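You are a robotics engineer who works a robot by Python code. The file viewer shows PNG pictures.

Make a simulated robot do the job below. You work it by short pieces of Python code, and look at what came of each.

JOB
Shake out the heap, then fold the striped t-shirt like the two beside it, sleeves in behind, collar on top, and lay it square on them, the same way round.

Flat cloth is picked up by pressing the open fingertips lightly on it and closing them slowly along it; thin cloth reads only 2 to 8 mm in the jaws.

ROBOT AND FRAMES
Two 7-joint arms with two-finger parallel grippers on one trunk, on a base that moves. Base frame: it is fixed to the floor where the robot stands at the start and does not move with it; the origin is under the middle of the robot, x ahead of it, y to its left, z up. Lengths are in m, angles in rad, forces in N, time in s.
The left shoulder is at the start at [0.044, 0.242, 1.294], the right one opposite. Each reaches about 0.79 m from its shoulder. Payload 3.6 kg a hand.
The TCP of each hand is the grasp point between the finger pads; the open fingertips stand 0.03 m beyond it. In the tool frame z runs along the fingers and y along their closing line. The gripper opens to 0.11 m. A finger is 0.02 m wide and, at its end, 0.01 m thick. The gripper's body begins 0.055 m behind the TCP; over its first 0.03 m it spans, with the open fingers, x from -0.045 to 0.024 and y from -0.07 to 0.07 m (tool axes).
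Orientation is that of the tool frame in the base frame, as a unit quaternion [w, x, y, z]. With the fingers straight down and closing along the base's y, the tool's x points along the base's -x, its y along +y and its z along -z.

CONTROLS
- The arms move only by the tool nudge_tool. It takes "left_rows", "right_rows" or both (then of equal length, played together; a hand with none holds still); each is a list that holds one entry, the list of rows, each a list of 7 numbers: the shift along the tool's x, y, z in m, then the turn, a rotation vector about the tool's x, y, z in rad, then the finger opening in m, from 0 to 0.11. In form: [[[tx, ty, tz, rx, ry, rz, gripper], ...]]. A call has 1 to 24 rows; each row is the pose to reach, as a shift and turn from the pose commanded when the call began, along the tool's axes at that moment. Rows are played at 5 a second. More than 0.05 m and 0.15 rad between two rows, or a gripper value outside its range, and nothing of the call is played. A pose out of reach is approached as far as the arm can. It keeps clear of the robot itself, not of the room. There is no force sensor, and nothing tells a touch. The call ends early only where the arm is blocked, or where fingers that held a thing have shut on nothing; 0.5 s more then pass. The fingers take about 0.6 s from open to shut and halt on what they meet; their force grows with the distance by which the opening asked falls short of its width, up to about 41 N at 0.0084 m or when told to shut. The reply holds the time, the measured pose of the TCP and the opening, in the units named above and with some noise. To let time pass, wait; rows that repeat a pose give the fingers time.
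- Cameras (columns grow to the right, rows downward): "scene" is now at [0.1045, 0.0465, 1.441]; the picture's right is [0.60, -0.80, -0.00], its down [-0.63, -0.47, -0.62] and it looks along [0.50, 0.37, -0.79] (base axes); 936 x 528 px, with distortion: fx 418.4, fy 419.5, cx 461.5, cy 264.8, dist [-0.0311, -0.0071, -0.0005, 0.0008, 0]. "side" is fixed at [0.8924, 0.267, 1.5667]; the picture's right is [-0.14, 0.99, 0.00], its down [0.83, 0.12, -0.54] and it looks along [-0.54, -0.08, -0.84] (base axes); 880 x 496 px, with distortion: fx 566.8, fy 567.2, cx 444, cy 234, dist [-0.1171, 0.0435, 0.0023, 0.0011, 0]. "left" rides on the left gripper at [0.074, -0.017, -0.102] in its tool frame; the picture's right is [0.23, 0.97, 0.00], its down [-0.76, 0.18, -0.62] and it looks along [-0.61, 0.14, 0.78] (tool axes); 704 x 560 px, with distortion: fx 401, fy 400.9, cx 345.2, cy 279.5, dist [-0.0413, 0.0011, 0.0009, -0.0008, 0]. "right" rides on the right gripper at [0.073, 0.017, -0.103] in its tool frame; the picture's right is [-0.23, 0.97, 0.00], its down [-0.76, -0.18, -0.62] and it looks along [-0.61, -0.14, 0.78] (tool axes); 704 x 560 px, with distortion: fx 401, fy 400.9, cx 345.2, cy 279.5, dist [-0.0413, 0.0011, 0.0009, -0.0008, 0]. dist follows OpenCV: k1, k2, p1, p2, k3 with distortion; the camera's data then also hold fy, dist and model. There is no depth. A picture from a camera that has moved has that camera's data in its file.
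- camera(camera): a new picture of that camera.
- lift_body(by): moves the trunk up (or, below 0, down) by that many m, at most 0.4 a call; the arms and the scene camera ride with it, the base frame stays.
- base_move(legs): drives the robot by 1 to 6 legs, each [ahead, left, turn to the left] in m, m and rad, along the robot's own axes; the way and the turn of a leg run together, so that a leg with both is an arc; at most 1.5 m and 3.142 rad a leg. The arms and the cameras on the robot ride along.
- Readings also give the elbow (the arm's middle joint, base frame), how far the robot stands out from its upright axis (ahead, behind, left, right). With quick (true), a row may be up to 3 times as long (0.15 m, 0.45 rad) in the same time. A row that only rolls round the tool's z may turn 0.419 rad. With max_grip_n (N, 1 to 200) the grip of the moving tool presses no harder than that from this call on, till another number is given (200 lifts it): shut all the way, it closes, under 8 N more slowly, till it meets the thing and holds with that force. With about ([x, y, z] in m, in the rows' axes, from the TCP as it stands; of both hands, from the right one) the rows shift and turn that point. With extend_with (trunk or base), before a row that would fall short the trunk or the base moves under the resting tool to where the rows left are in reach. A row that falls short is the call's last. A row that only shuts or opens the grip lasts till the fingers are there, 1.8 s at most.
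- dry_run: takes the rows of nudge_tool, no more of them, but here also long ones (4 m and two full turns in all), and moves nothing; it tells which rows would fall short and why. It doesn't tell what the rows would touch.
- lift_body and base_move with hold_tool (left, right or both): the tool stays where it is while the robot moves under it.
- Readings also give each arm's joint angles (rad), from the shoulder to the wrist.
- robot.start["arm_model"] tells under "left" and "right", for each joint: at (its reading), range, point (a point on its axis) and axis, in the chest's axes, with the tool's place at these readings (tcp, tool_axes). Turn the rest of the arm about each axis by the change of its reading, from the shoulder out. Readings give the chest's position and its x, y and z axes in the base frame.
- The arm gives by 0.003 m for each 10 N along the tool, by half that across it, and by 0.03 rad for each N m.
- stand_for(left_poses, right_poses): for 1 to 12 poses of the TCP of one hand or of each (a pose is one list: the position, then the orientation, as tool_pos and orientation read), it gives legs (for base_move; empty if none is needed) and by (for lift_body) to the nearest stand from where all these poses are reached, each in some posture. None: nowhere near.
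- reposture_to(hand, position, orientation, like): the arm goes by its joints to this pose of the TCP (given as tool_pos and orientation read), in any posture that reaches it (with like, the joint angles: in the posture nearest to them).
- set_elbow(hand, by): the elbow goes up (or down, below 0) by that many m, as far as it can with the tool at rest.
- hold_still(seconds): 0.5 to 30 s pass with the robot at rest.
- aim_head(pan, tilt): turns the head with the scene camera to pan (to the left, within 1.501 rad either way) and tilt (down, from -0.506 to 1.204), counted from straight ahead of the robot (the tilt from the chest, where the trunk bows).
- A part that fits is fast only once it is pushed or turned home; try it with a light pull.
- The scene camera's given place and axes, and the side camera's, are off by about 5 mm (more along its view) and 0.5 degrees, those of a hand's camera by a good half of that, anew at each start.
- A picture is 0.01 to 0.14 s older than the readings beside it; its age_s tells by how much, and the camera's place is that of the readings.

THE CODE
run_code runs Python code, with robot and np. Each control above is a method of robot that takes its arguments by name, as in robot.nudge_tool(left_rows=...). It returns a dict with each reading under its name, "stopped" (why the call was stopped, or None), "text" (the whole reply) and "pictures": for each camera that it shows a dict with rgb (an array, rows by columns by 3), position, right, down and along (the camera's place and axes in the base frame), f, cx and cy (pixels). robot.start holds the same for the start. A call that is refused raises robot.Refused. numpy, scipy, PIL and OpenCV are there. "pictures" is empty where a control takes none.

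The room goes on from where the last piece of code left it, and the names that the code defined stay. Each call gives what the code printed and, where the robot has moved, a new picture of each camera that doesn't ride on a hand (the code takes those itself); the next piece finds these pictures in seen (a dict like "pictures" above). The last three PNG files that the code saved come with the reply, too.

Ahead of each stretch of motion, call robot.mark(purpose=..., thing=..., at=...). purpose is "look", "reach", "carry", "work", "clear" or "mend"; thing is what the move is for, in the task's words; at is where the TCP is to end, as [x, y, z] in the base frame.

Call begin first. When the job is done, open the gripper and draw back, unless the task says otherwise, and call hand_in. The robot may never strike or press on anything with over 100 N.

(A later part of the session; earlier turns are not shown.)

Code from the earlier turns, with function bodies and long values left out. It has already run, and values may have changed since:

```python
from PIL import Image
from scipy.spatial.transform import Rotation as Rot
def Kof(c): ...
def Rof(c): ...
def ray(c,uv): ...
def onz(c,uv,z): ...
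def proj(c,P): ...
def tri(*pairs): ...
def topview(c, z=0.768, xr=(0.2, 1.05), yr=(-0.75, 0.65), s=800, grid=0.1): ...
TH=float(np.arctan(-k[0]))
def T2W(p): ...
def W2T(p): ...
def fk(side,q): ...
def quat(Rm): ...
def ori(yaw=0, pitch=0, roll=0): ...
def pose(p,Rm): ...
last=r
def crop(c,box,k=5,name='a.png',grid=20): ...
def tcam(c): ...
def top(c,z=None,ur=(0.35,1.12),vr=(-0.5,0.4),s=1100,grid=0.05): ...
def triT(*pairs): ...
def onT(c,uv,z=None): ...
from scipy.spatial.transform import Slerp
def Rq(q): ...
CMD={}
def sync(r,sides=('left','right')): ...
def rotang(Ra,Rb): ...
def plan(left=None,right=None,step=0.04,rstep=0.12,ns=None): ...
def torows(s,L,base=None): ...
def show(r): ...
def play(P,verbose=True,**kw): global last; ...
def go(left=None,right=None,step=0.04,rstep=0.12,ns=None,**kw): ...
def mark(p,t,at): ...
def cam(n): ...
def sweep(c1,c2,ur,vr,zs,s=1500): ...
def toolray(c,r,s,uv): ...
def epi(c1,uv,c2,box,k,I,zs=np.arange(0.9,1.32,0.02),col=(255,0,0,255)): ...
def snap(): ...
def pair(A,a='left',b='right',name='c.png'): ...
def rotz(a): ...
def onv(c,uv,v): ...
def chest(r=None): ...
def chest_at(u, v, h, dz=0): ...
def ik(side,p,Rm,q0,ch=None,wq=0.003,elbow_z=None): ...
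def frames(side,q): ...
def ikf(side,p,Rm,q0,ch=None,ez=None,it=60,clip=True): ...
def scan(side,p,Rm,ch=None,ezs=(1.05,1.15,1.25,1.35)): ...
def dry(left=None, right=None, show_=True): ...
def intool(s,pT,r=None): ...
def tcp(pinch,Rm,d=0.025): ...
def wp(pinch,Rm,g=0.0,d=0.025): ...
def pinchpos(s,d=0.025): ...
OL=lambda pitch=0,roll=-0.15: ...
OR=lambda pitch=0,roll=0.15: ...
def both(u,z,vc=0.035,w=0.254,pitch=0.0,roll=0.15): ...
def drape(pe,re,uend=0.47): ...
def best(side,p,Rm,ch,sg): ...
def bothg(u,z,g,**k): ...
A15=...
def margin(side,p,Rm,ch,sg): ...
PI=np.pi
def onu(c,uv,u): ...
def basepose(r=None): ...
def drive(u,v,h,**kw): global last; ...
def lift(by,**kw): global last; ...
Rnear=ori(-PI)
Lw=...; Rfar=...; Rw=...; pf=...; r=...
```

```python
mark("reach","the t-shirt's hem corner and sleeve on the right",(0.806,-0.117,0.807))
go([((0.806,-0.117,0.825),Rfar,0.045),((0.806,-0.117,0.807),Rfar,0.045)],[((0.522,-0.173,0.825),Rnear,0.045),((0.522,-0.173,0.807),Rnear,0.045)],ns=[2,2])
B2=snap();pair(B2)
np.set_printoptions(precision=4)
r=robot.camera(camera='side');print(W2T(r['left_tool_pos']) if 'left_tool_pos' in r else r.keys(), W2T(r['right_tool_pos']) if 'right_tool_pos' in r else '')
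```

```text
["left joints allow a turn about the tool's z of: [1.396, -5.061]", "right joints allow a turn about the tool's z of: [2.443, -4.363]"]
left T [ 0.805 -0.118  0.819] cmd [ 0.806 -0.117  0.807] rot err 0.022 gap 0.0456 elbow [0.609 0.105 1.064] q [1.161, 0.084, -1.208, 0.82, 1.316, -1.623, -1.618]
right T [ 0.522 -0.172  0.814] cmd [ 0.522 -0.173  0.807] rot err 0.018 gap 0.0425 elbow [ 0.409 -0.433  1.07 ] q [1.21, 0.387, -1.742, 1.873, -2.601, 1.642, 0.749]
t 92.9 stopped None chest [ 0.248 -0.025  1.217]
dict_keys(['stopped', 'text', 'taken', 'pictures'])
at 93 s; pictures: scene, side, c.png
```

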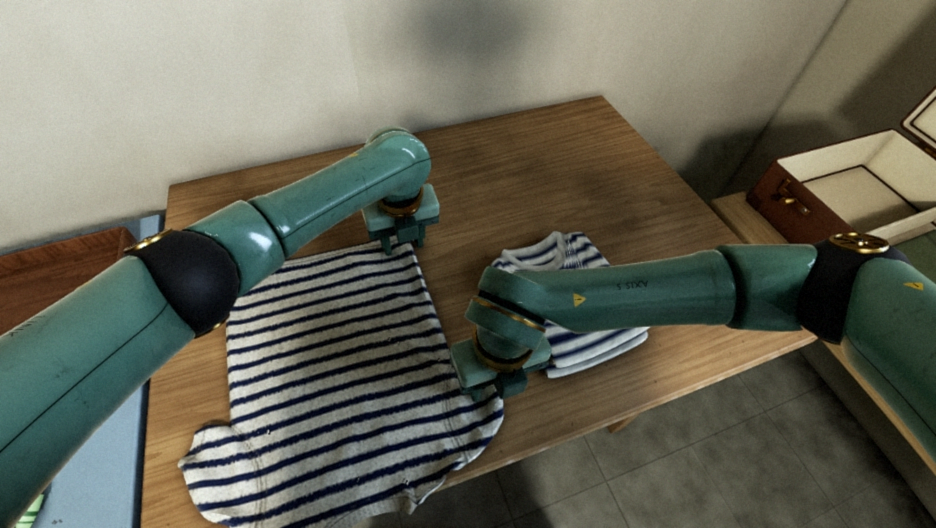

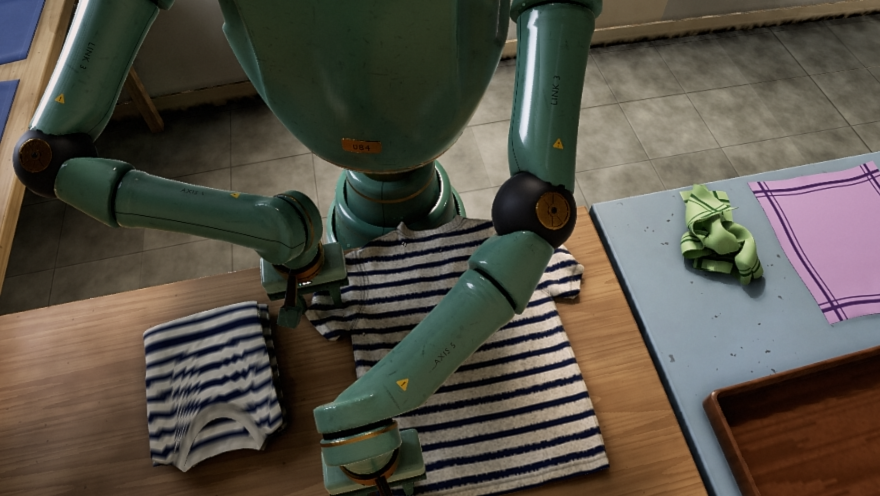

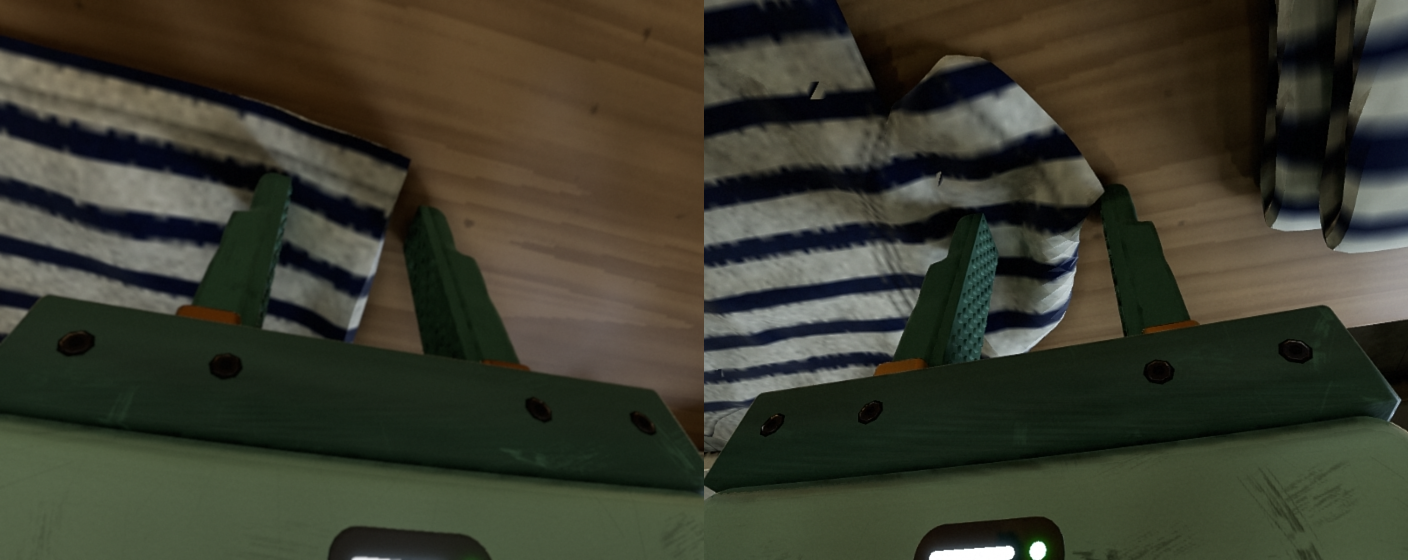

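```python
def closing(p,dv,Rm,g0=0.045,n=6):
    p=np.array(p,float);dv=np.array(dv,float)
    return [(p,Rm,g0)]+[(p+dv*(k/n),Rm,g0*(1-k/n)) for k in range(1,n+1)]+[(p+dv,Rm,0.0)]
go(closing((0.806,-0.117,0.816),(0,0.016,0),Rfar),closing((0.522,-0.173,0.812),(0,0.016,0),Rnear))
B3=snap();pair(B3)
```

```text
["left joints allow a turn about the tool's z of: [1.396, -5.061]", "right joints allow a turn about the tool's z of: [2.443, -4.363]"]
left T [ 0.8046 -0.1036  0.8196] cmd [ 0.806 -0.101  0.816] rot err 0.006 gap 0.0034 elbow [0.6124 0.1296 1.058 ] q [1.138, 0.161, -1.194, 0.937, 1.339, -1.646, -1.592]
right T [ 0.5222 -0.1571  0.8151] cmd [ 0.522 -0.157  0.812] rot err 0.003 gap 0.0027 elbow [ 0.4182 -0.4205  1.069 ] q [1.215, 0.337, -1.752, 1.864, -2.616, 1.674, 0.775]
t 94.7 stopped None chest [ 0.2504 -0.0258  1.2159]
at 95 s; pictures: scene, side, c.png
```

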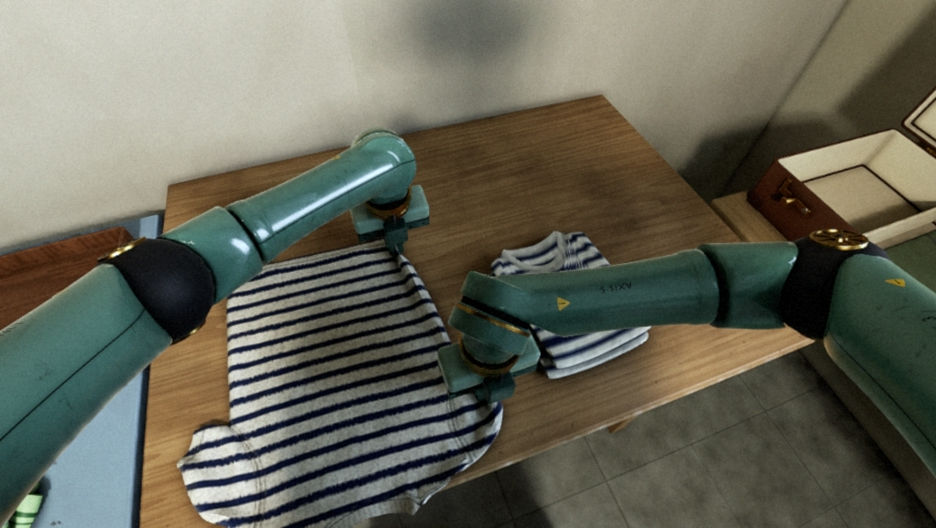

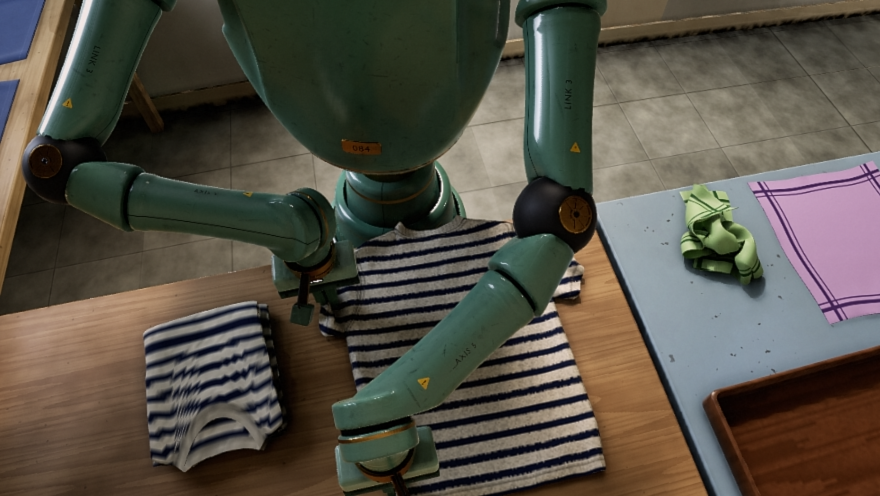

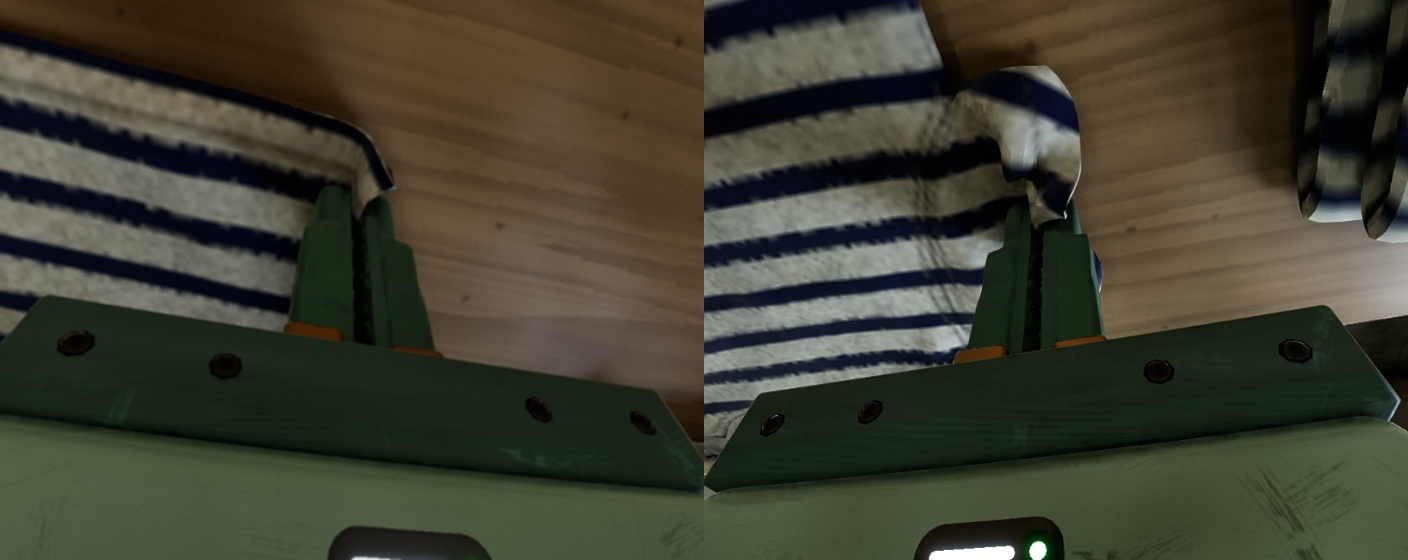

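```python
def arc(p0,p1,h,Rm,n=9,R1=None):
    p0=np.array(p0,float);p1=np.array(p1,float);out=[]
    sl=Slerp([0,1],Rot.from_matrix([Rm,Rm if R1 is None else R1]))
    for k in range(1,n+1):
        a=np.pi*k/n;t=(1-np.cos(a))/2;t=0.7*t+0.3*k/n
        out.append((p0*(1-t)+p1*t+[0,0,h*np.sin(a)],sl(k/n).as_matrix(),0.0))
    return out
Lw=arc((0.806,-0.101,0.820),(0.806,-0.039,0.830),0.024,Rfar,12);Rw=arc((0.522,-0.157,0.815),(0.522,0.029,0.828),0.072,Rnear,12)
r=dry(Lw,Rw)
if 'every row' in r['text']:
    mark("work","fold the t-shirt's right side and sleeve in behind",Rw[-1][0])
    go(Lw,Rw)
    B4=snap();pair(B4)
    top(B4['side'],0.785,(0.35,0.95),(-0.3,0.35),1600).save('a.png')
```

```text
every row is in reach
["left joints allow a turn about the tool's z of: [1.396, -4.712]", "right joints allow a turn about the tool's z of: [2.269, -4.189]"]
left T [ 0.8052 -0.0389  0.8287] cmd [ 0.806 -0.039  0.83 ] rot err 0.006 gap 0.0034 elbow [0.6173 0.1993 1.0521] q [1.084, 0.379, -1.164, 1.21, 1.395, -1.726, -1.538]
right T [0.5222 0.0301 0.8279] cmd [0.522 0.029 0.828] rot err 0.002 gap 0.0027 elbow [ 0.4687 -0.2502  1.07  ] q [1.208, -0.236, -1.801, 1.487, -2.564, 1.724, 0.946]
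t 97.6 stopped None chest [ 0.2516 -0.0253  1.2161]
at 98 s; pictures: scene, side, c.png, a.png
```

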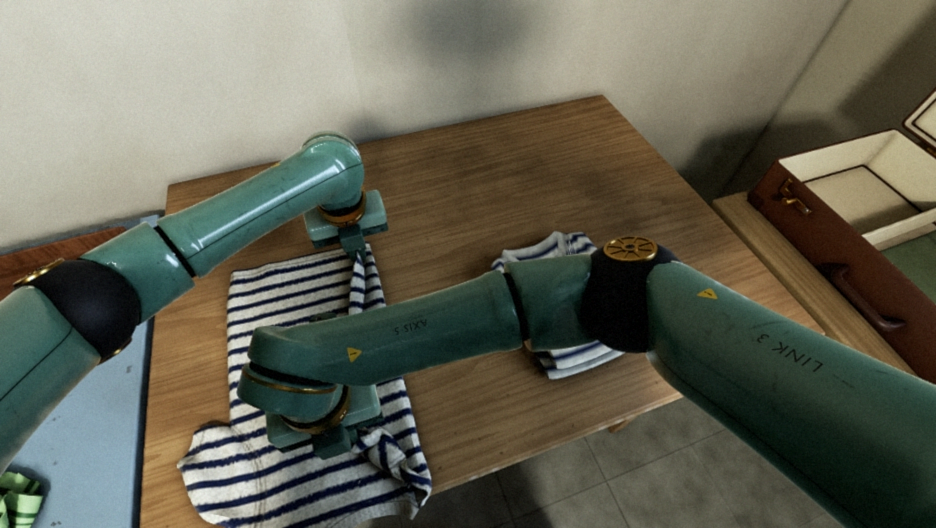

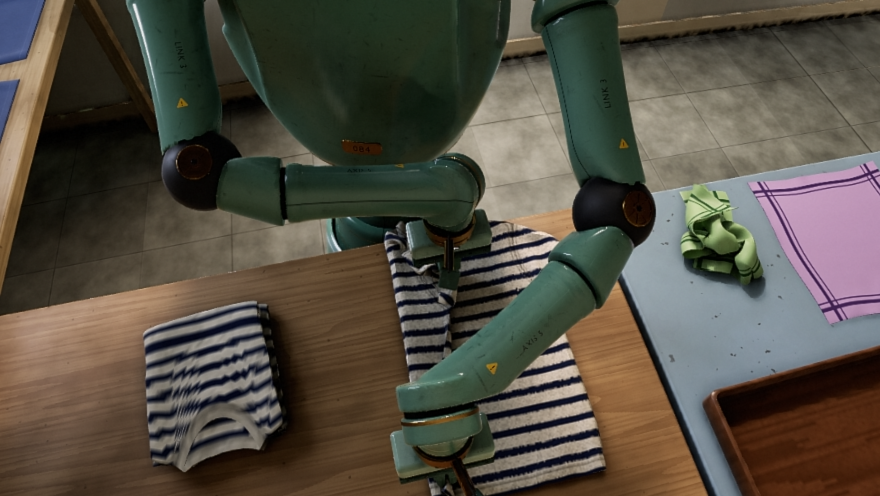

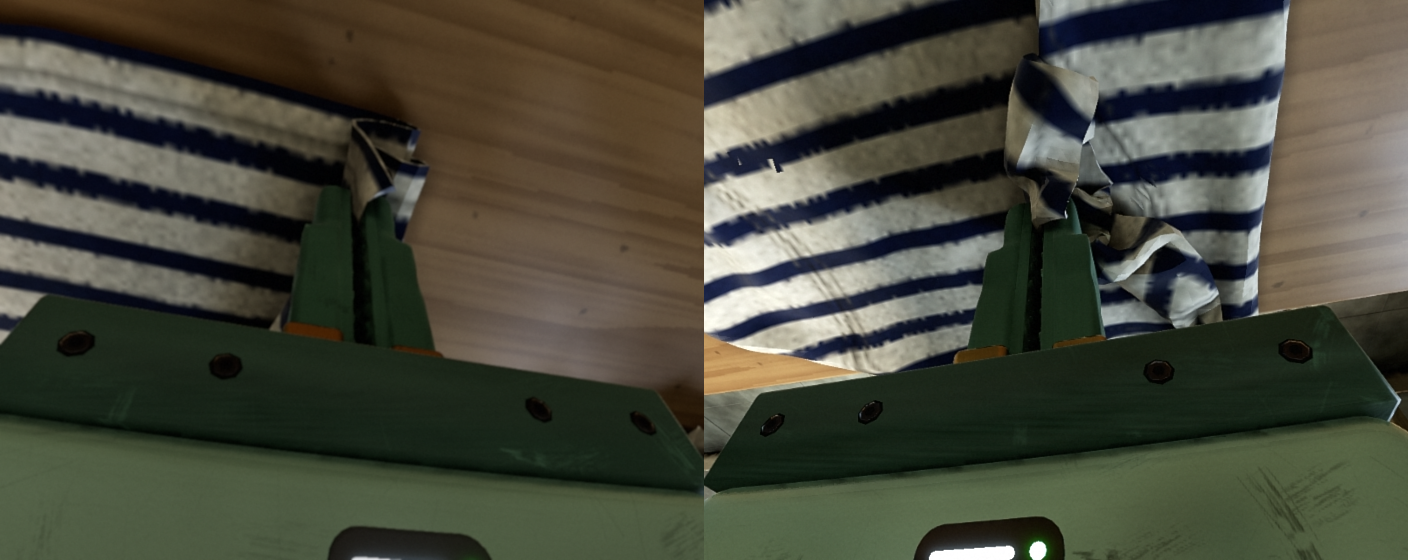

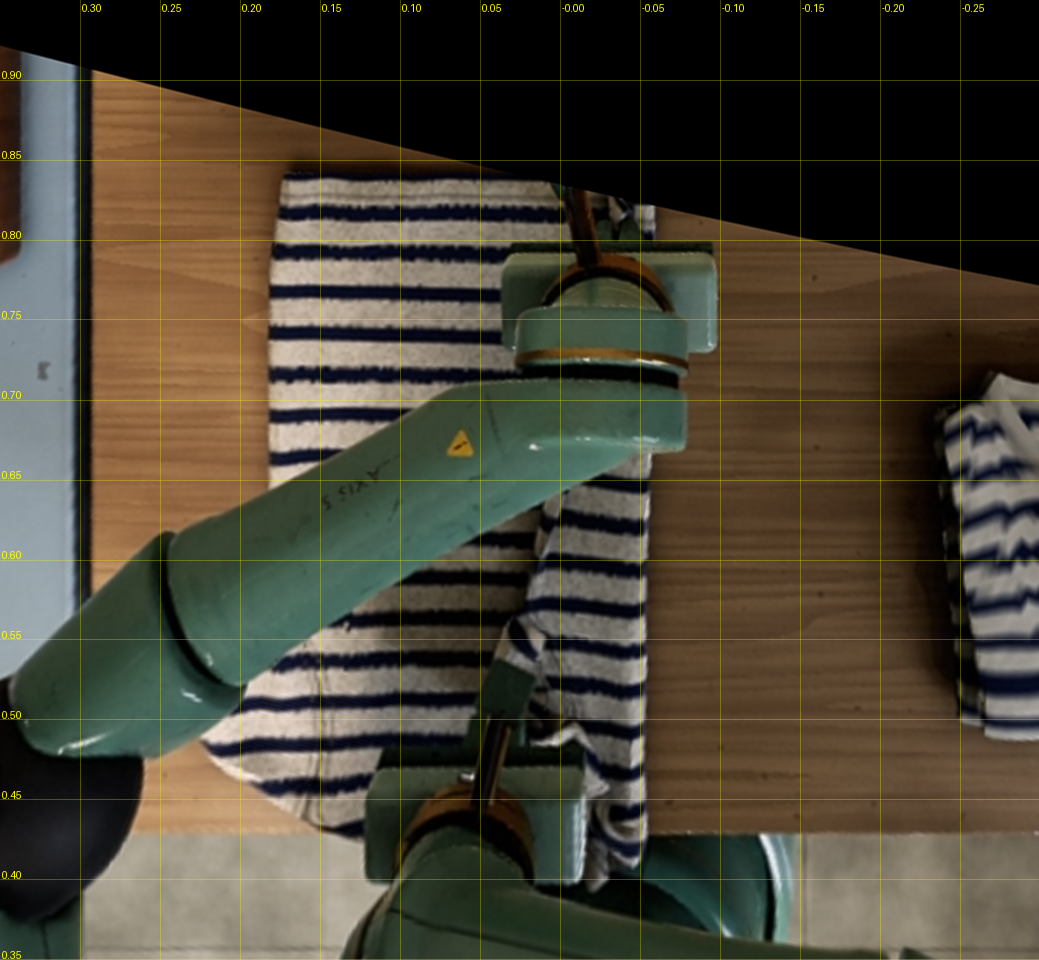

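```python
def letgo(s,dv,up=0.06,g=0.04):
    p,Rm,_=CMD[s];dv=np.array(dv,float)
    return [(p+dv*0.008,Rm,g*0.5),(p+dv*0.018,Rm,g),(p+dv*0.022+[0,0,0.001],Rm,g),(p+dv*0.035+[0,0,0.008],Rm,g),(p+dv*0.045+[0,0,0.022],Rm,g),(p+dv*0.045+[0,0,up],Rm,0.045)]
Lw=letgo('left',(0,1,0));Rw=letgo('right',(0,1,0))
Rw[-1]=(Rw[-1][0]+[0,-0.03,0],Rw[-1][1],0.045)
r=dry(Lw,Rw)
if 'every row' in r['text']:
    mark("clear","the t-shirt's right side",Rw[-1][0])
    go(Lw,Rw)
    B5=snap();pair(B5)
    top(B5['side'],0.785,(0.35,0.95),(-0.3,0.35),1600).save('a.png')
```

```text
every row is in reach
["left joints allow a turn about the tool's z of: [1.571, -4.363]", "right joints allow a turn about the tool's z of: [2.269, -4.189]"]
left T [0.8056 0.0066 0.8885] cmd [0.806 0.006 0.89 ] rot err 0.004 gap 0.0432 elbow [0.6241 0.2534 1.0761] q [1.129, 0.562, -1.131, 1.456, 1.557, -1.883, -1.435]
right T [0.5224 0.0443 0.8883] cmd [0.522 0.044 0.888] rot err 0.002 gap 0.0452 elbow [ 0.4839 -0.242   1.1049] q [1.326, -0.279, -1.728, 1.552, -2.499, 1.831, 0.956]
t 99.6 stopped None chest [ 0.2517 -0.0253  1.2161]
at 100 s; pictures: scene, side, c.png, a.png
```

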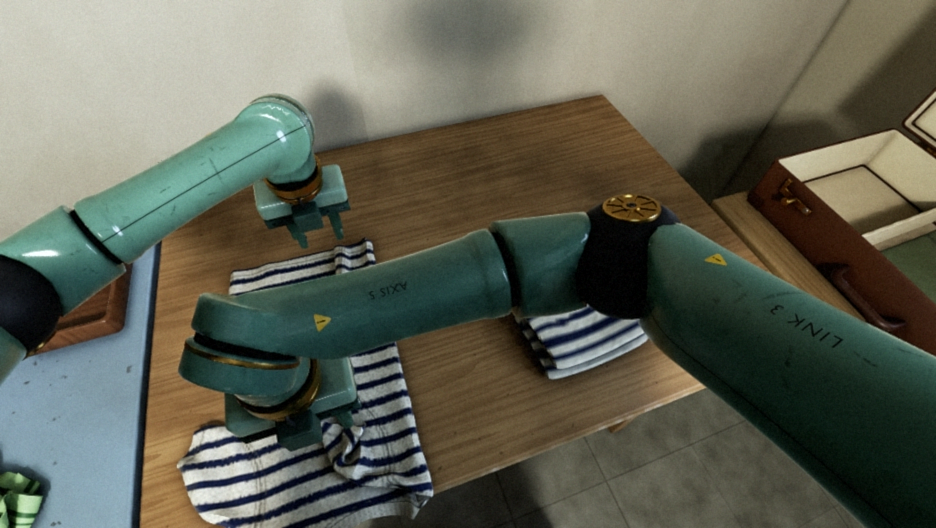

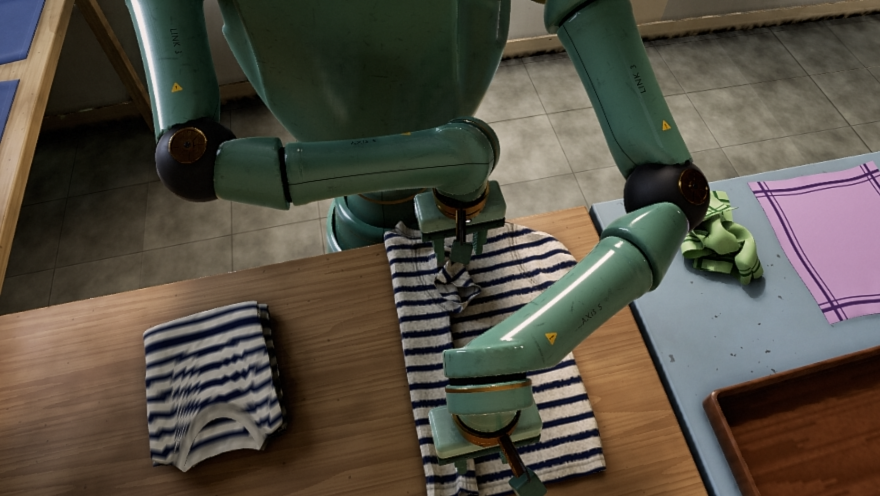

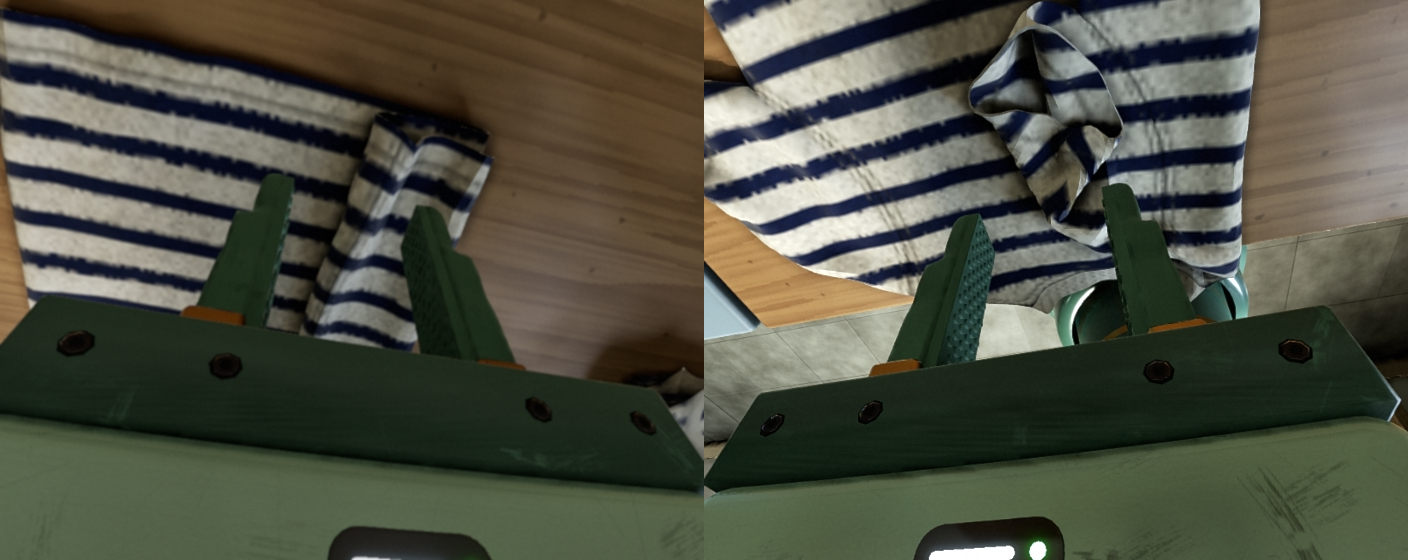

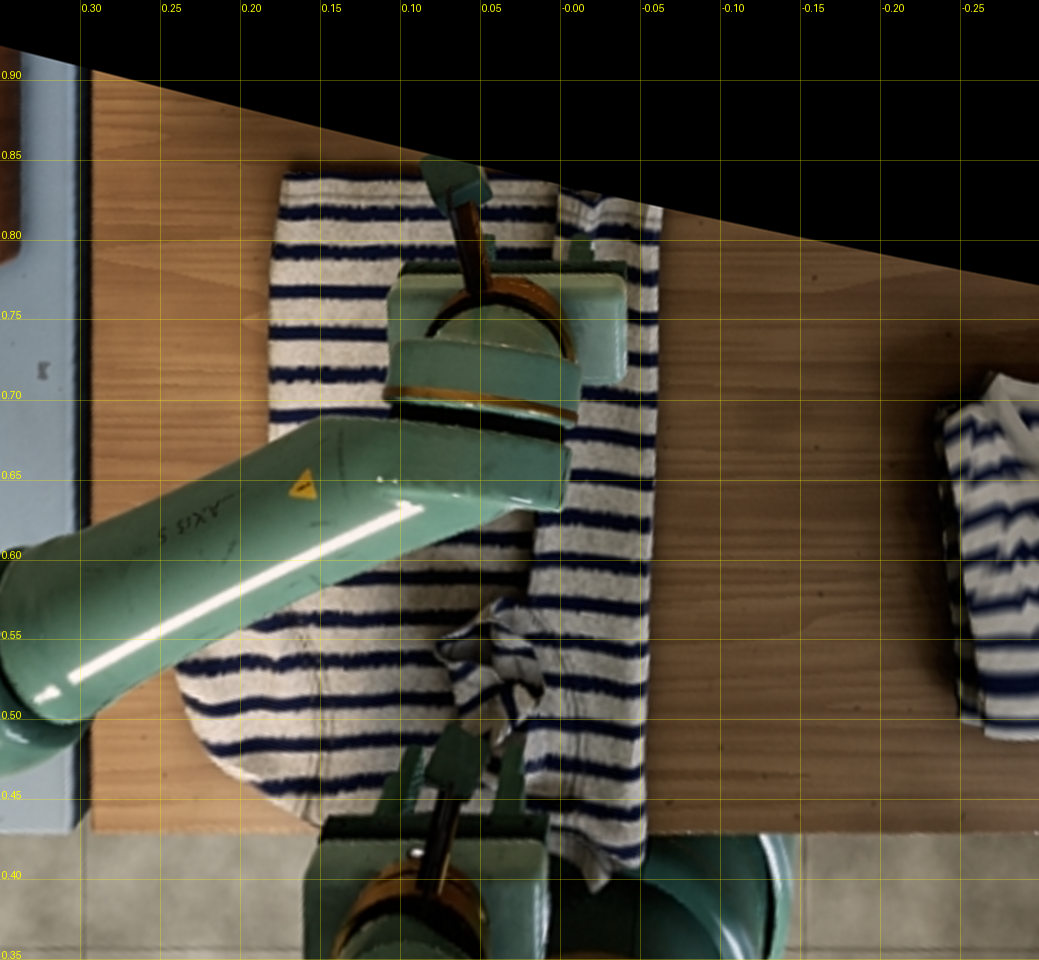

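```python
crop(B5['right'],(240,0,500,280),4,'a.png');crop(B5['side'],(410,240,510,340),10,'b.png');crop(B5['scene'],(300,390,440,528),7,'c.png')
```

```text
at 100 s; pictures: a.png, b.png, c.png
```

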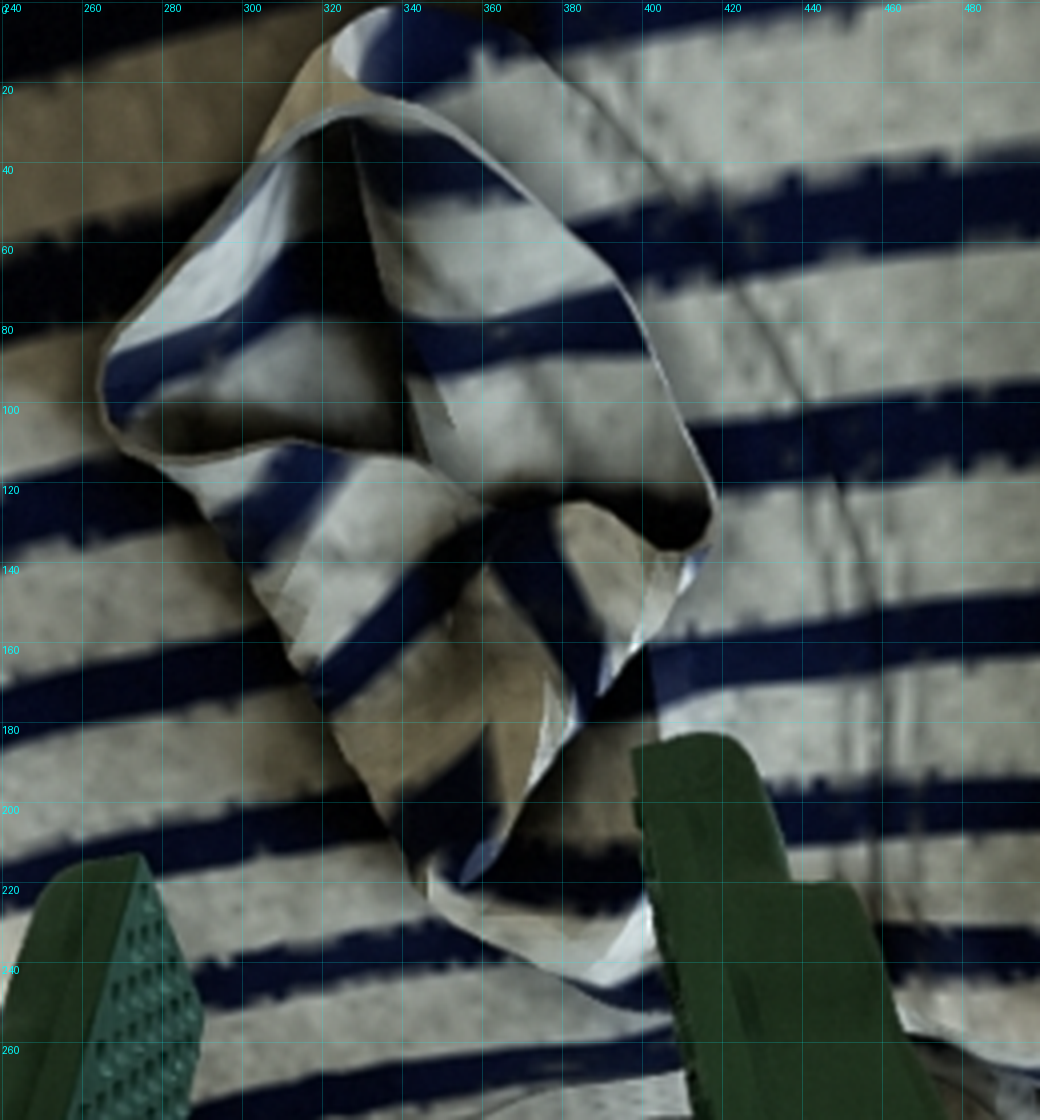

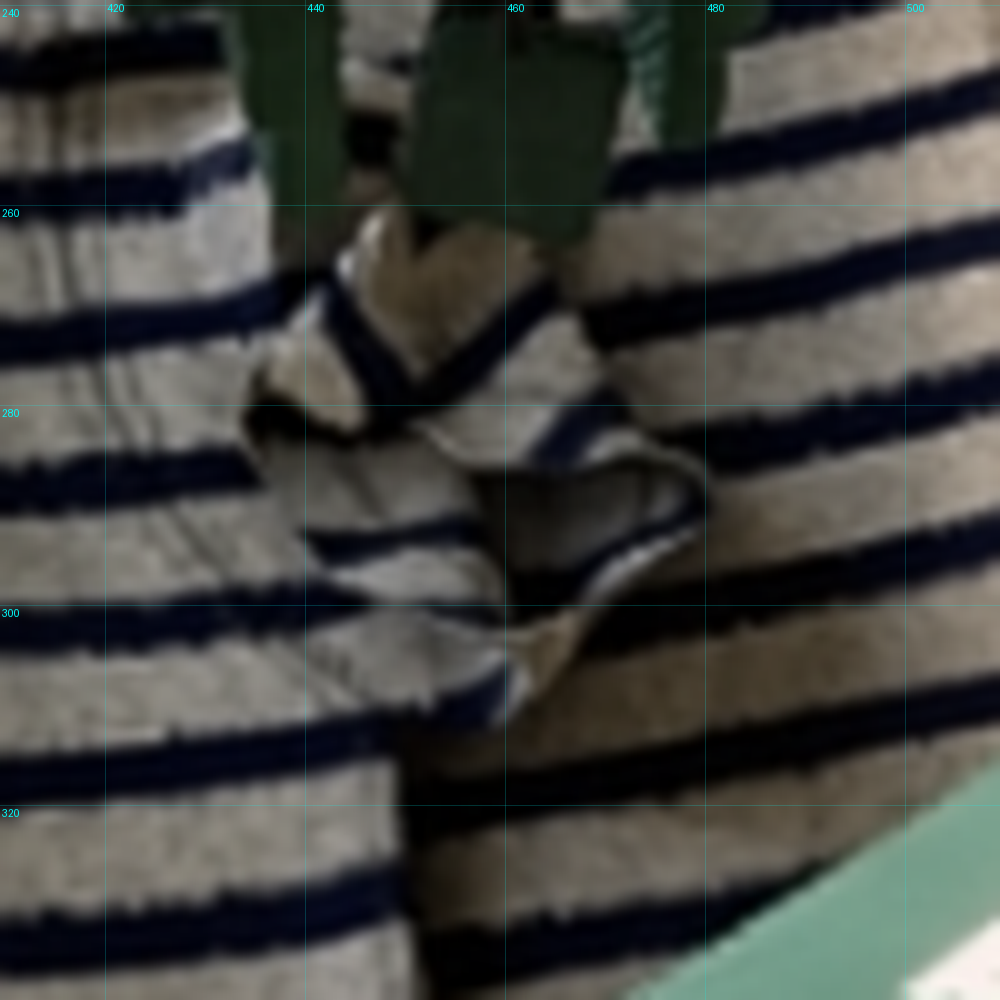

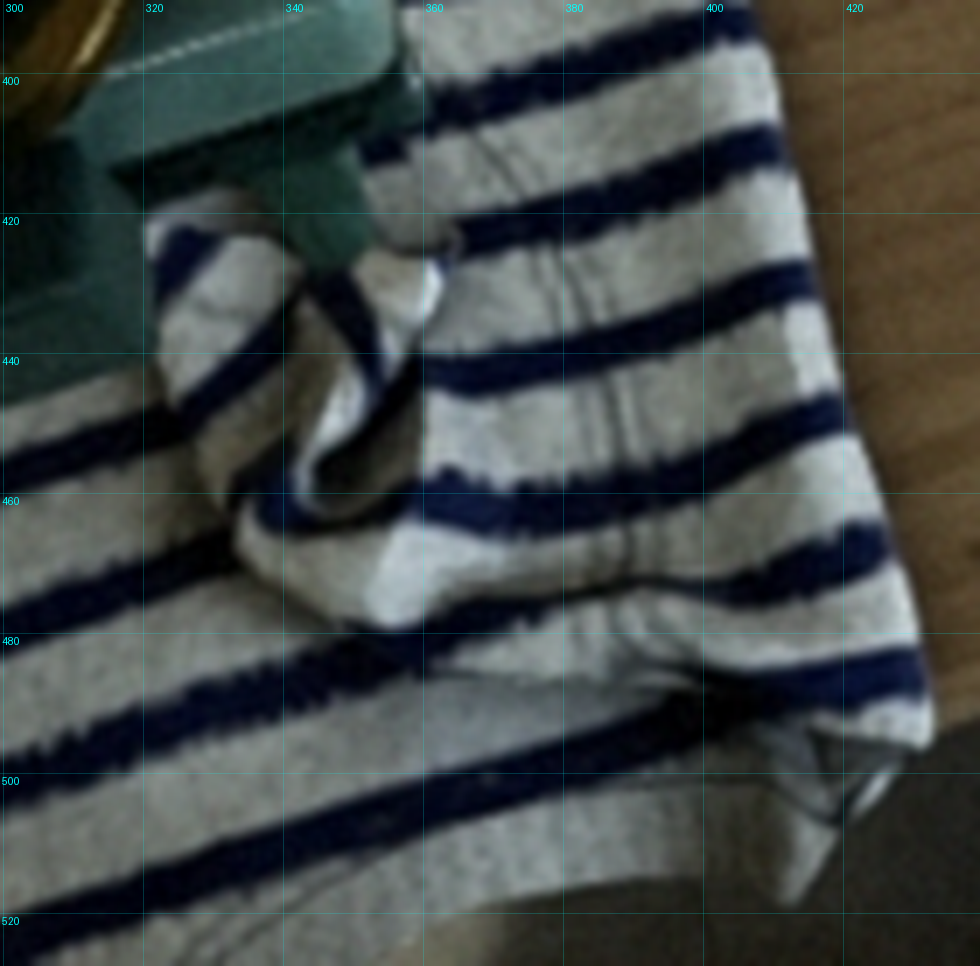

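```python
print('lip',triT((B5['right'],(418,127)),(B5['side'],(434,281)),(B5['scene'],(364,425))))
print('lip2',triT((B5['right'],(395,70)),(B5['side'],(440,295))))
print('tip',triT((B5['right'],(264,98)),(B5['side'],(480,289))))
print('seam end',triT((B5['right'],(358,127)),(B5['side'],(451,281)),(B5['scene'],(342,430))))
print('flat flap',triT((B5['right'],(458,155)),(B5['side'],(417,272)),(B5['scene'],(385,440))))
print('far',triT((B5['right'],(330,25)),(B5['side'],(461,303))))
print('near',triT((B5['right'],(356,219)),(B5['scene'],(343,460))))
```

```text
lip (array([0.5244, 0.0105, 0.7966]), array([0.0052, 0.0022, 0.0051]))
lip2 (array([0.5582, 0.0131, 0.8153]), array([0.0021, 0.0021]))
tip (array([0.5608, 0.0703, 0.8155]), array([0.0012, 0.0012]))
seam end (array([0.5286, 0.0382, 0.7921]), array([0.0056, 0.0039, 0.0064]))
flat flap (array([ 0.5   , -0.0104,  0.7868]), array([0.0061, 0.0044, 0.0051]))
far (array([0.5813, 0.0363, 0.8258]), array([0.0008, 0.0008]))
near (array([0.4881, 0.0469, 0.8008]), array([0.0012, 0.0012]))
at 100 s; pictures: none, as the robot has not moved
```

```python
Rw=[((0.535,-0.02,0.87),Rnear,0.03),((0.542,-0.035,0.826),Rnear,0.025),((0.542,0.062,0.825),Rnear,0.025),((0.542,0.066,0.845),Rnear,0.03),((0.542,0.04,0.89),Rnear,0.045)]
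r=dry(right=Rw)
if 'every row' in r['text']:
    mark("work","smooth the folded-in sleeve",Rw[2][0])
    go(right=Rw,ns=[2,2,7,1,2])
    B6=snap();pair(B6)
    top(B6['side'],0.785,(0.35,0.95),(-0.3,0.35),1600).save('a.png')
```

```text
every row is in reach
["right joints allow a turn about the tool's z of: [2.269, -4.189]"]
left T [0.8055 0.0062 0.8882] cmd [0.806 0.006 0.89 ] rot err 0.006 gap 0.0432 elbow [0.6251 0.2532 1.076 ] q [1.131, 0.562, -1.131, 1.456, 1.559, -1.885, -1.435]
right T [0.542  0.0397 0.8899] cmd [0.542 0.04  0.89 ] rot err 0.004 gap 0.0452 elbow [ 0.4851 -0.2435  1.109 ] q [1.34, -0.276, -1.712, 1.492, -2.473, 1.815, 0.899]
t 102.8 stopped None chest [ 0.2518 -0.0256  1.2156]
at 103 s; pictures: scene, side, c.png, a.png
```

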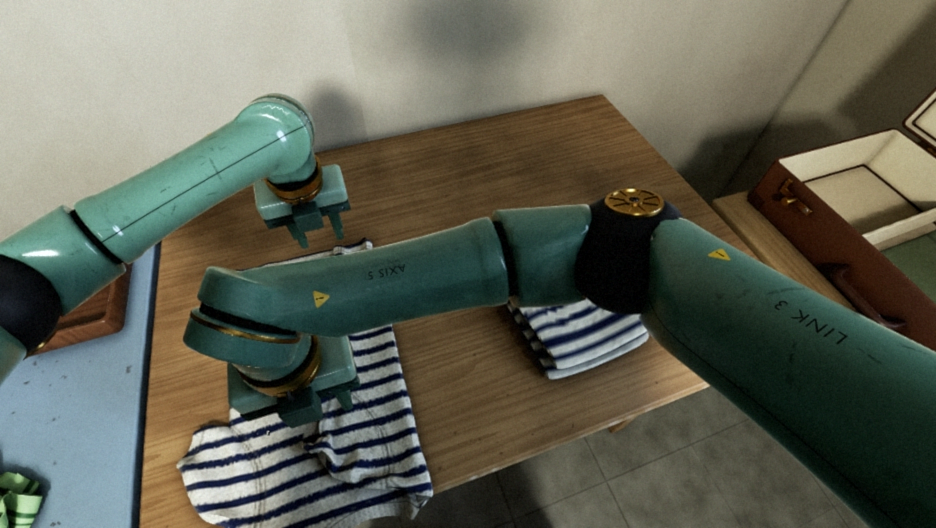

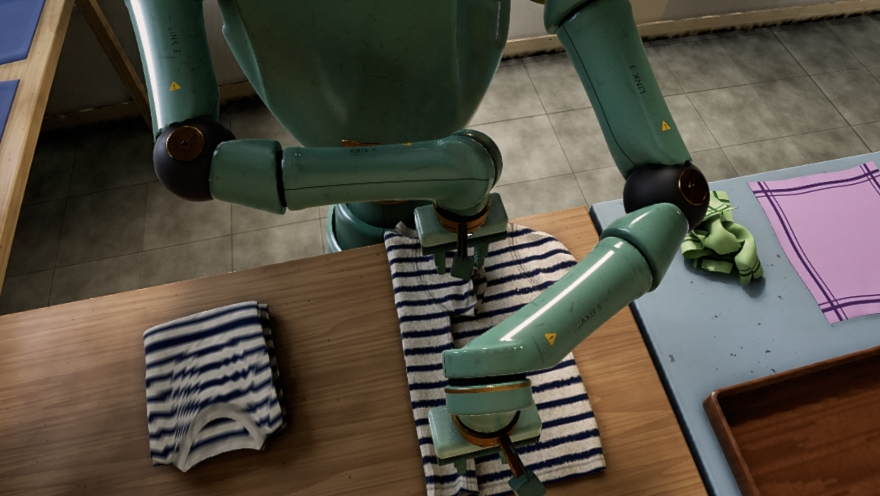

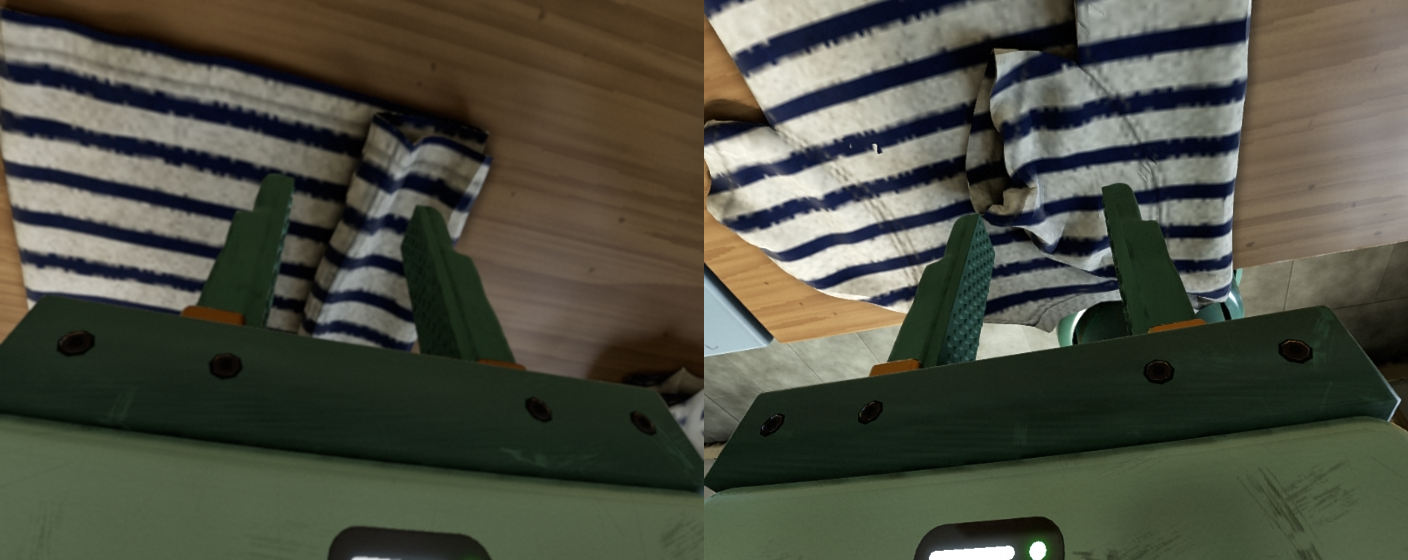

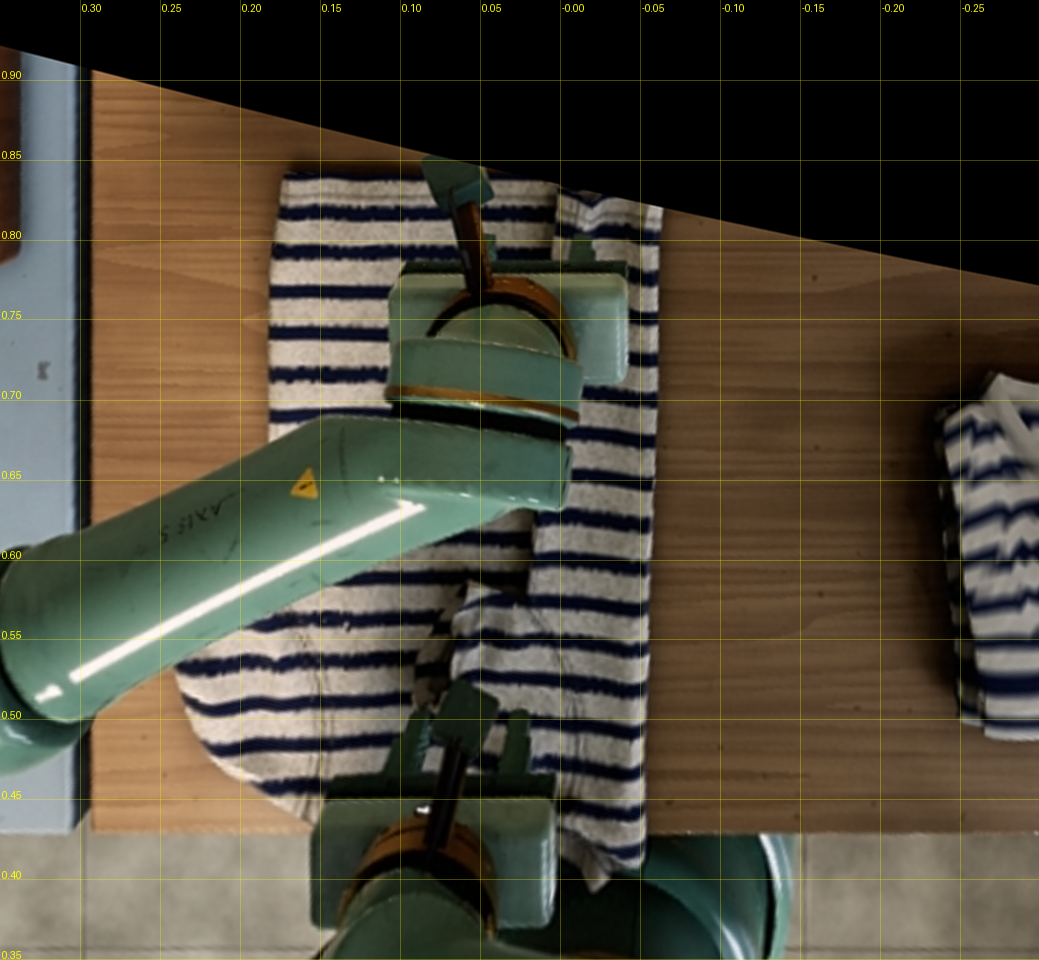

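```python
def chest_at2(u,v,h):
    u0,v0,h0=basepose();cp,cR=chest();D=rotz(h-h0)
    return T2W((u,v,0))+D@(cp-T2W((u0,v0,0))),D@cR
for ub,vb,h in [(0.21,0.03,0.3),(0.21,0.03,0.35),(0.21,0.03,0.4),(0.21,0.01,0.4),(0.21,-0.01,0.45),(0.21,0.045,0.33)]:
    ch=chest_at2(ub,vb,h)
    print(ub,vb,h,[margin('right',(0.81,v,z),ori(-PI,0.2),ch,1) for v,z in((0.165,0.812),(0.08,0.825))],[margin('left',(0.53,v,z),ori(-PI,0,ro),ch,-1) for v,z,ro in((0.228,0.812,0),(0.12,0.89,0),(0.02,0.83,0.0),(-0.03,0.85,0))])
def prepos(p,Rm,u,v,h):
    u0,v0,h0=basepose();D=rotz(h0-h)
    return np.array([u0,v0,0])+D@(np.array(p)-[u,v,0]),D@Rm
ST=(0.21,0.025,0.38)
pl,Rl=prepos((0.53,0.225,0.885),ori(-PI),*ST);prr,Rrr=prepos((0.805,0.16,0.885),ori(-PI,0.2),*ST)
print(pl,prr)
def mid(Ra,Rb,t): return Slerp([0,1],Rot.from_matrix([Ra,Rb]))(t).as_matrix()
Lw=[((0.73,0.03,0.89),mid(CMD['left'][1],Rl,0.5),0.04),(pl,Rl,0.04)]
Rw=[((0.56,-0.19,0.90),mid(CMD['right'][1],Rrr,0.5),0.04),(prr,Rrr,0.04)]
r=dry(Lw,Rw)
```

```text
0.21 0.03 0.3 [0.15, 0.54] [0.61, 0.58, 0.31, 0.15]
0.21 0.03 0.35 [0.31, 0.51] [0.65, 0.56, 0.26, 0.1]
0.21 0.03 0.4 [0.43, 0.48] [0.7, 0.51, 0.21, 0.05]
0.21 0.01 0.4 [0.3, 0.5] [0.69, 0.57, 0.27, 0.12]
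0.21 -0.01 0.45 [0.29, 0.5] [0.73, 0.57, 0.28, 0.13]
0.21 0.045 0.33 [0.35, 0.51] [0.64, 0.54, 0.23, 0.07]
[ 0.5807 -0.0704  0.885 ] [ 0.7454 -0.3001  0.885 ]
every row is in reach
at 103 s; pictures: scene, side
```

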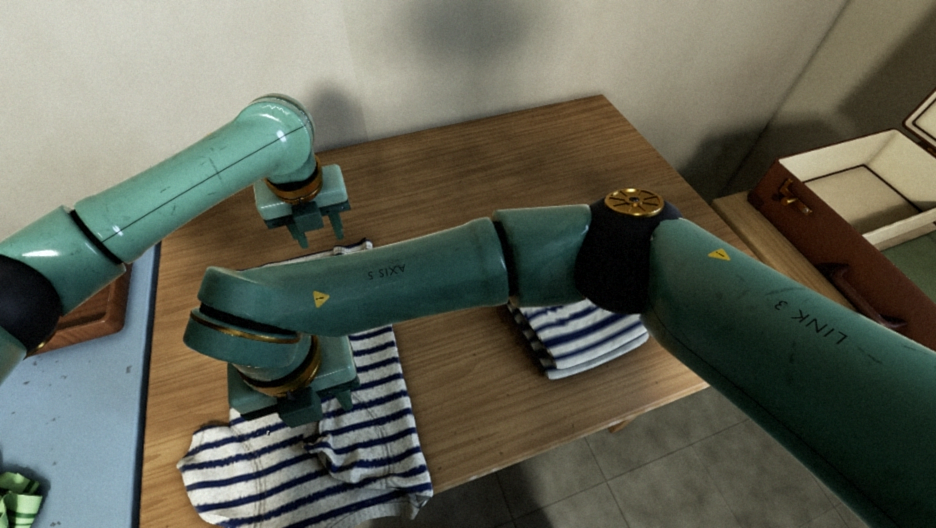

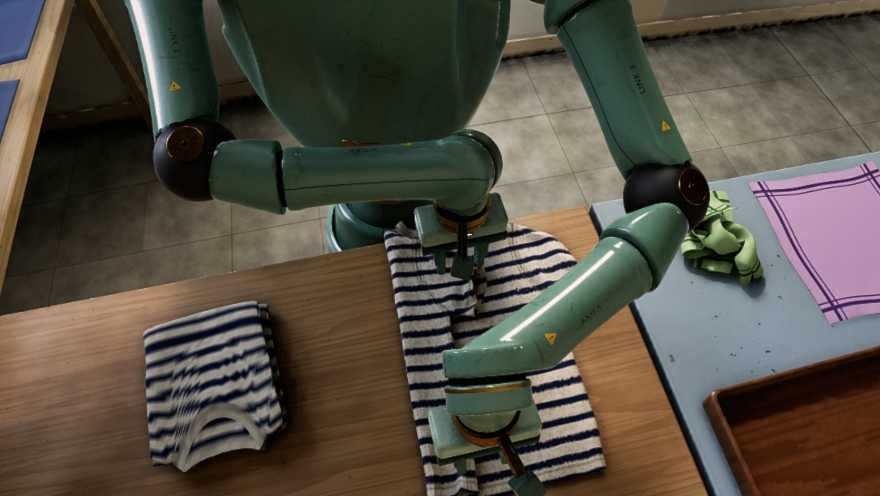

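```python
Lw[-1]=(pl+[0,0,0.005],Rl,0.04);Rw[-1]=(prr+[0,0,0.01],Rrr,0.04)
mark("reach","the t-shirt's hem corner and sleeve on the left",(0.805,0.16,0.895))
go(Lw,Rw,verbose=False)
r=drive(*ST);show(r)
B7=snap();pair(B7)
I=Image.new('RGB',(1600,800))
I.paste(top(B7['right'],0.781,(0.70,0.90),(0.06,0.26),4000,0.02),(0,0));I.paste(top(B7['left'],0.787,(0.43,0.63),(0.10,0.30),4000,0.02),(800,0));I.save('a.png')
top(B7['side'],0.785,(0.35,0.95),(-0.3,0.35),1600).save('b.png')
```

```text
["left joints allow a turn about the tool's z of: [1.745, -4.363]", "right joints allow a turn about the tool's z of: [2.269, -4.014]"]
base [0.213 0.022 0.37 ] None
left T [0.5309 0.2235 0.8886] cmd [0.5309 0.2235 0.8886] rot err 0.000 gap 0.0405 elbow [0.3726 0.4642 1.0521] q [1.096, 0.44, -1.368, 1.984, 1.78, -2.119, -1.342]
right T [0.8056 0.1559 0.8938] cmd [0.8056 0.1559 0.8938] rot err 0.000 gap 0.0391 elbow [ 0.653  -0.105   1.1321] q [1.426, 0.23, -1.553, 1.094, -2.457, 1.62, 0.813]
t 108.0 stopped None chest [0.2523 0.0431 1.2156]
at 108 s; pictures: scene, side, c.png, a.png, b.png
```

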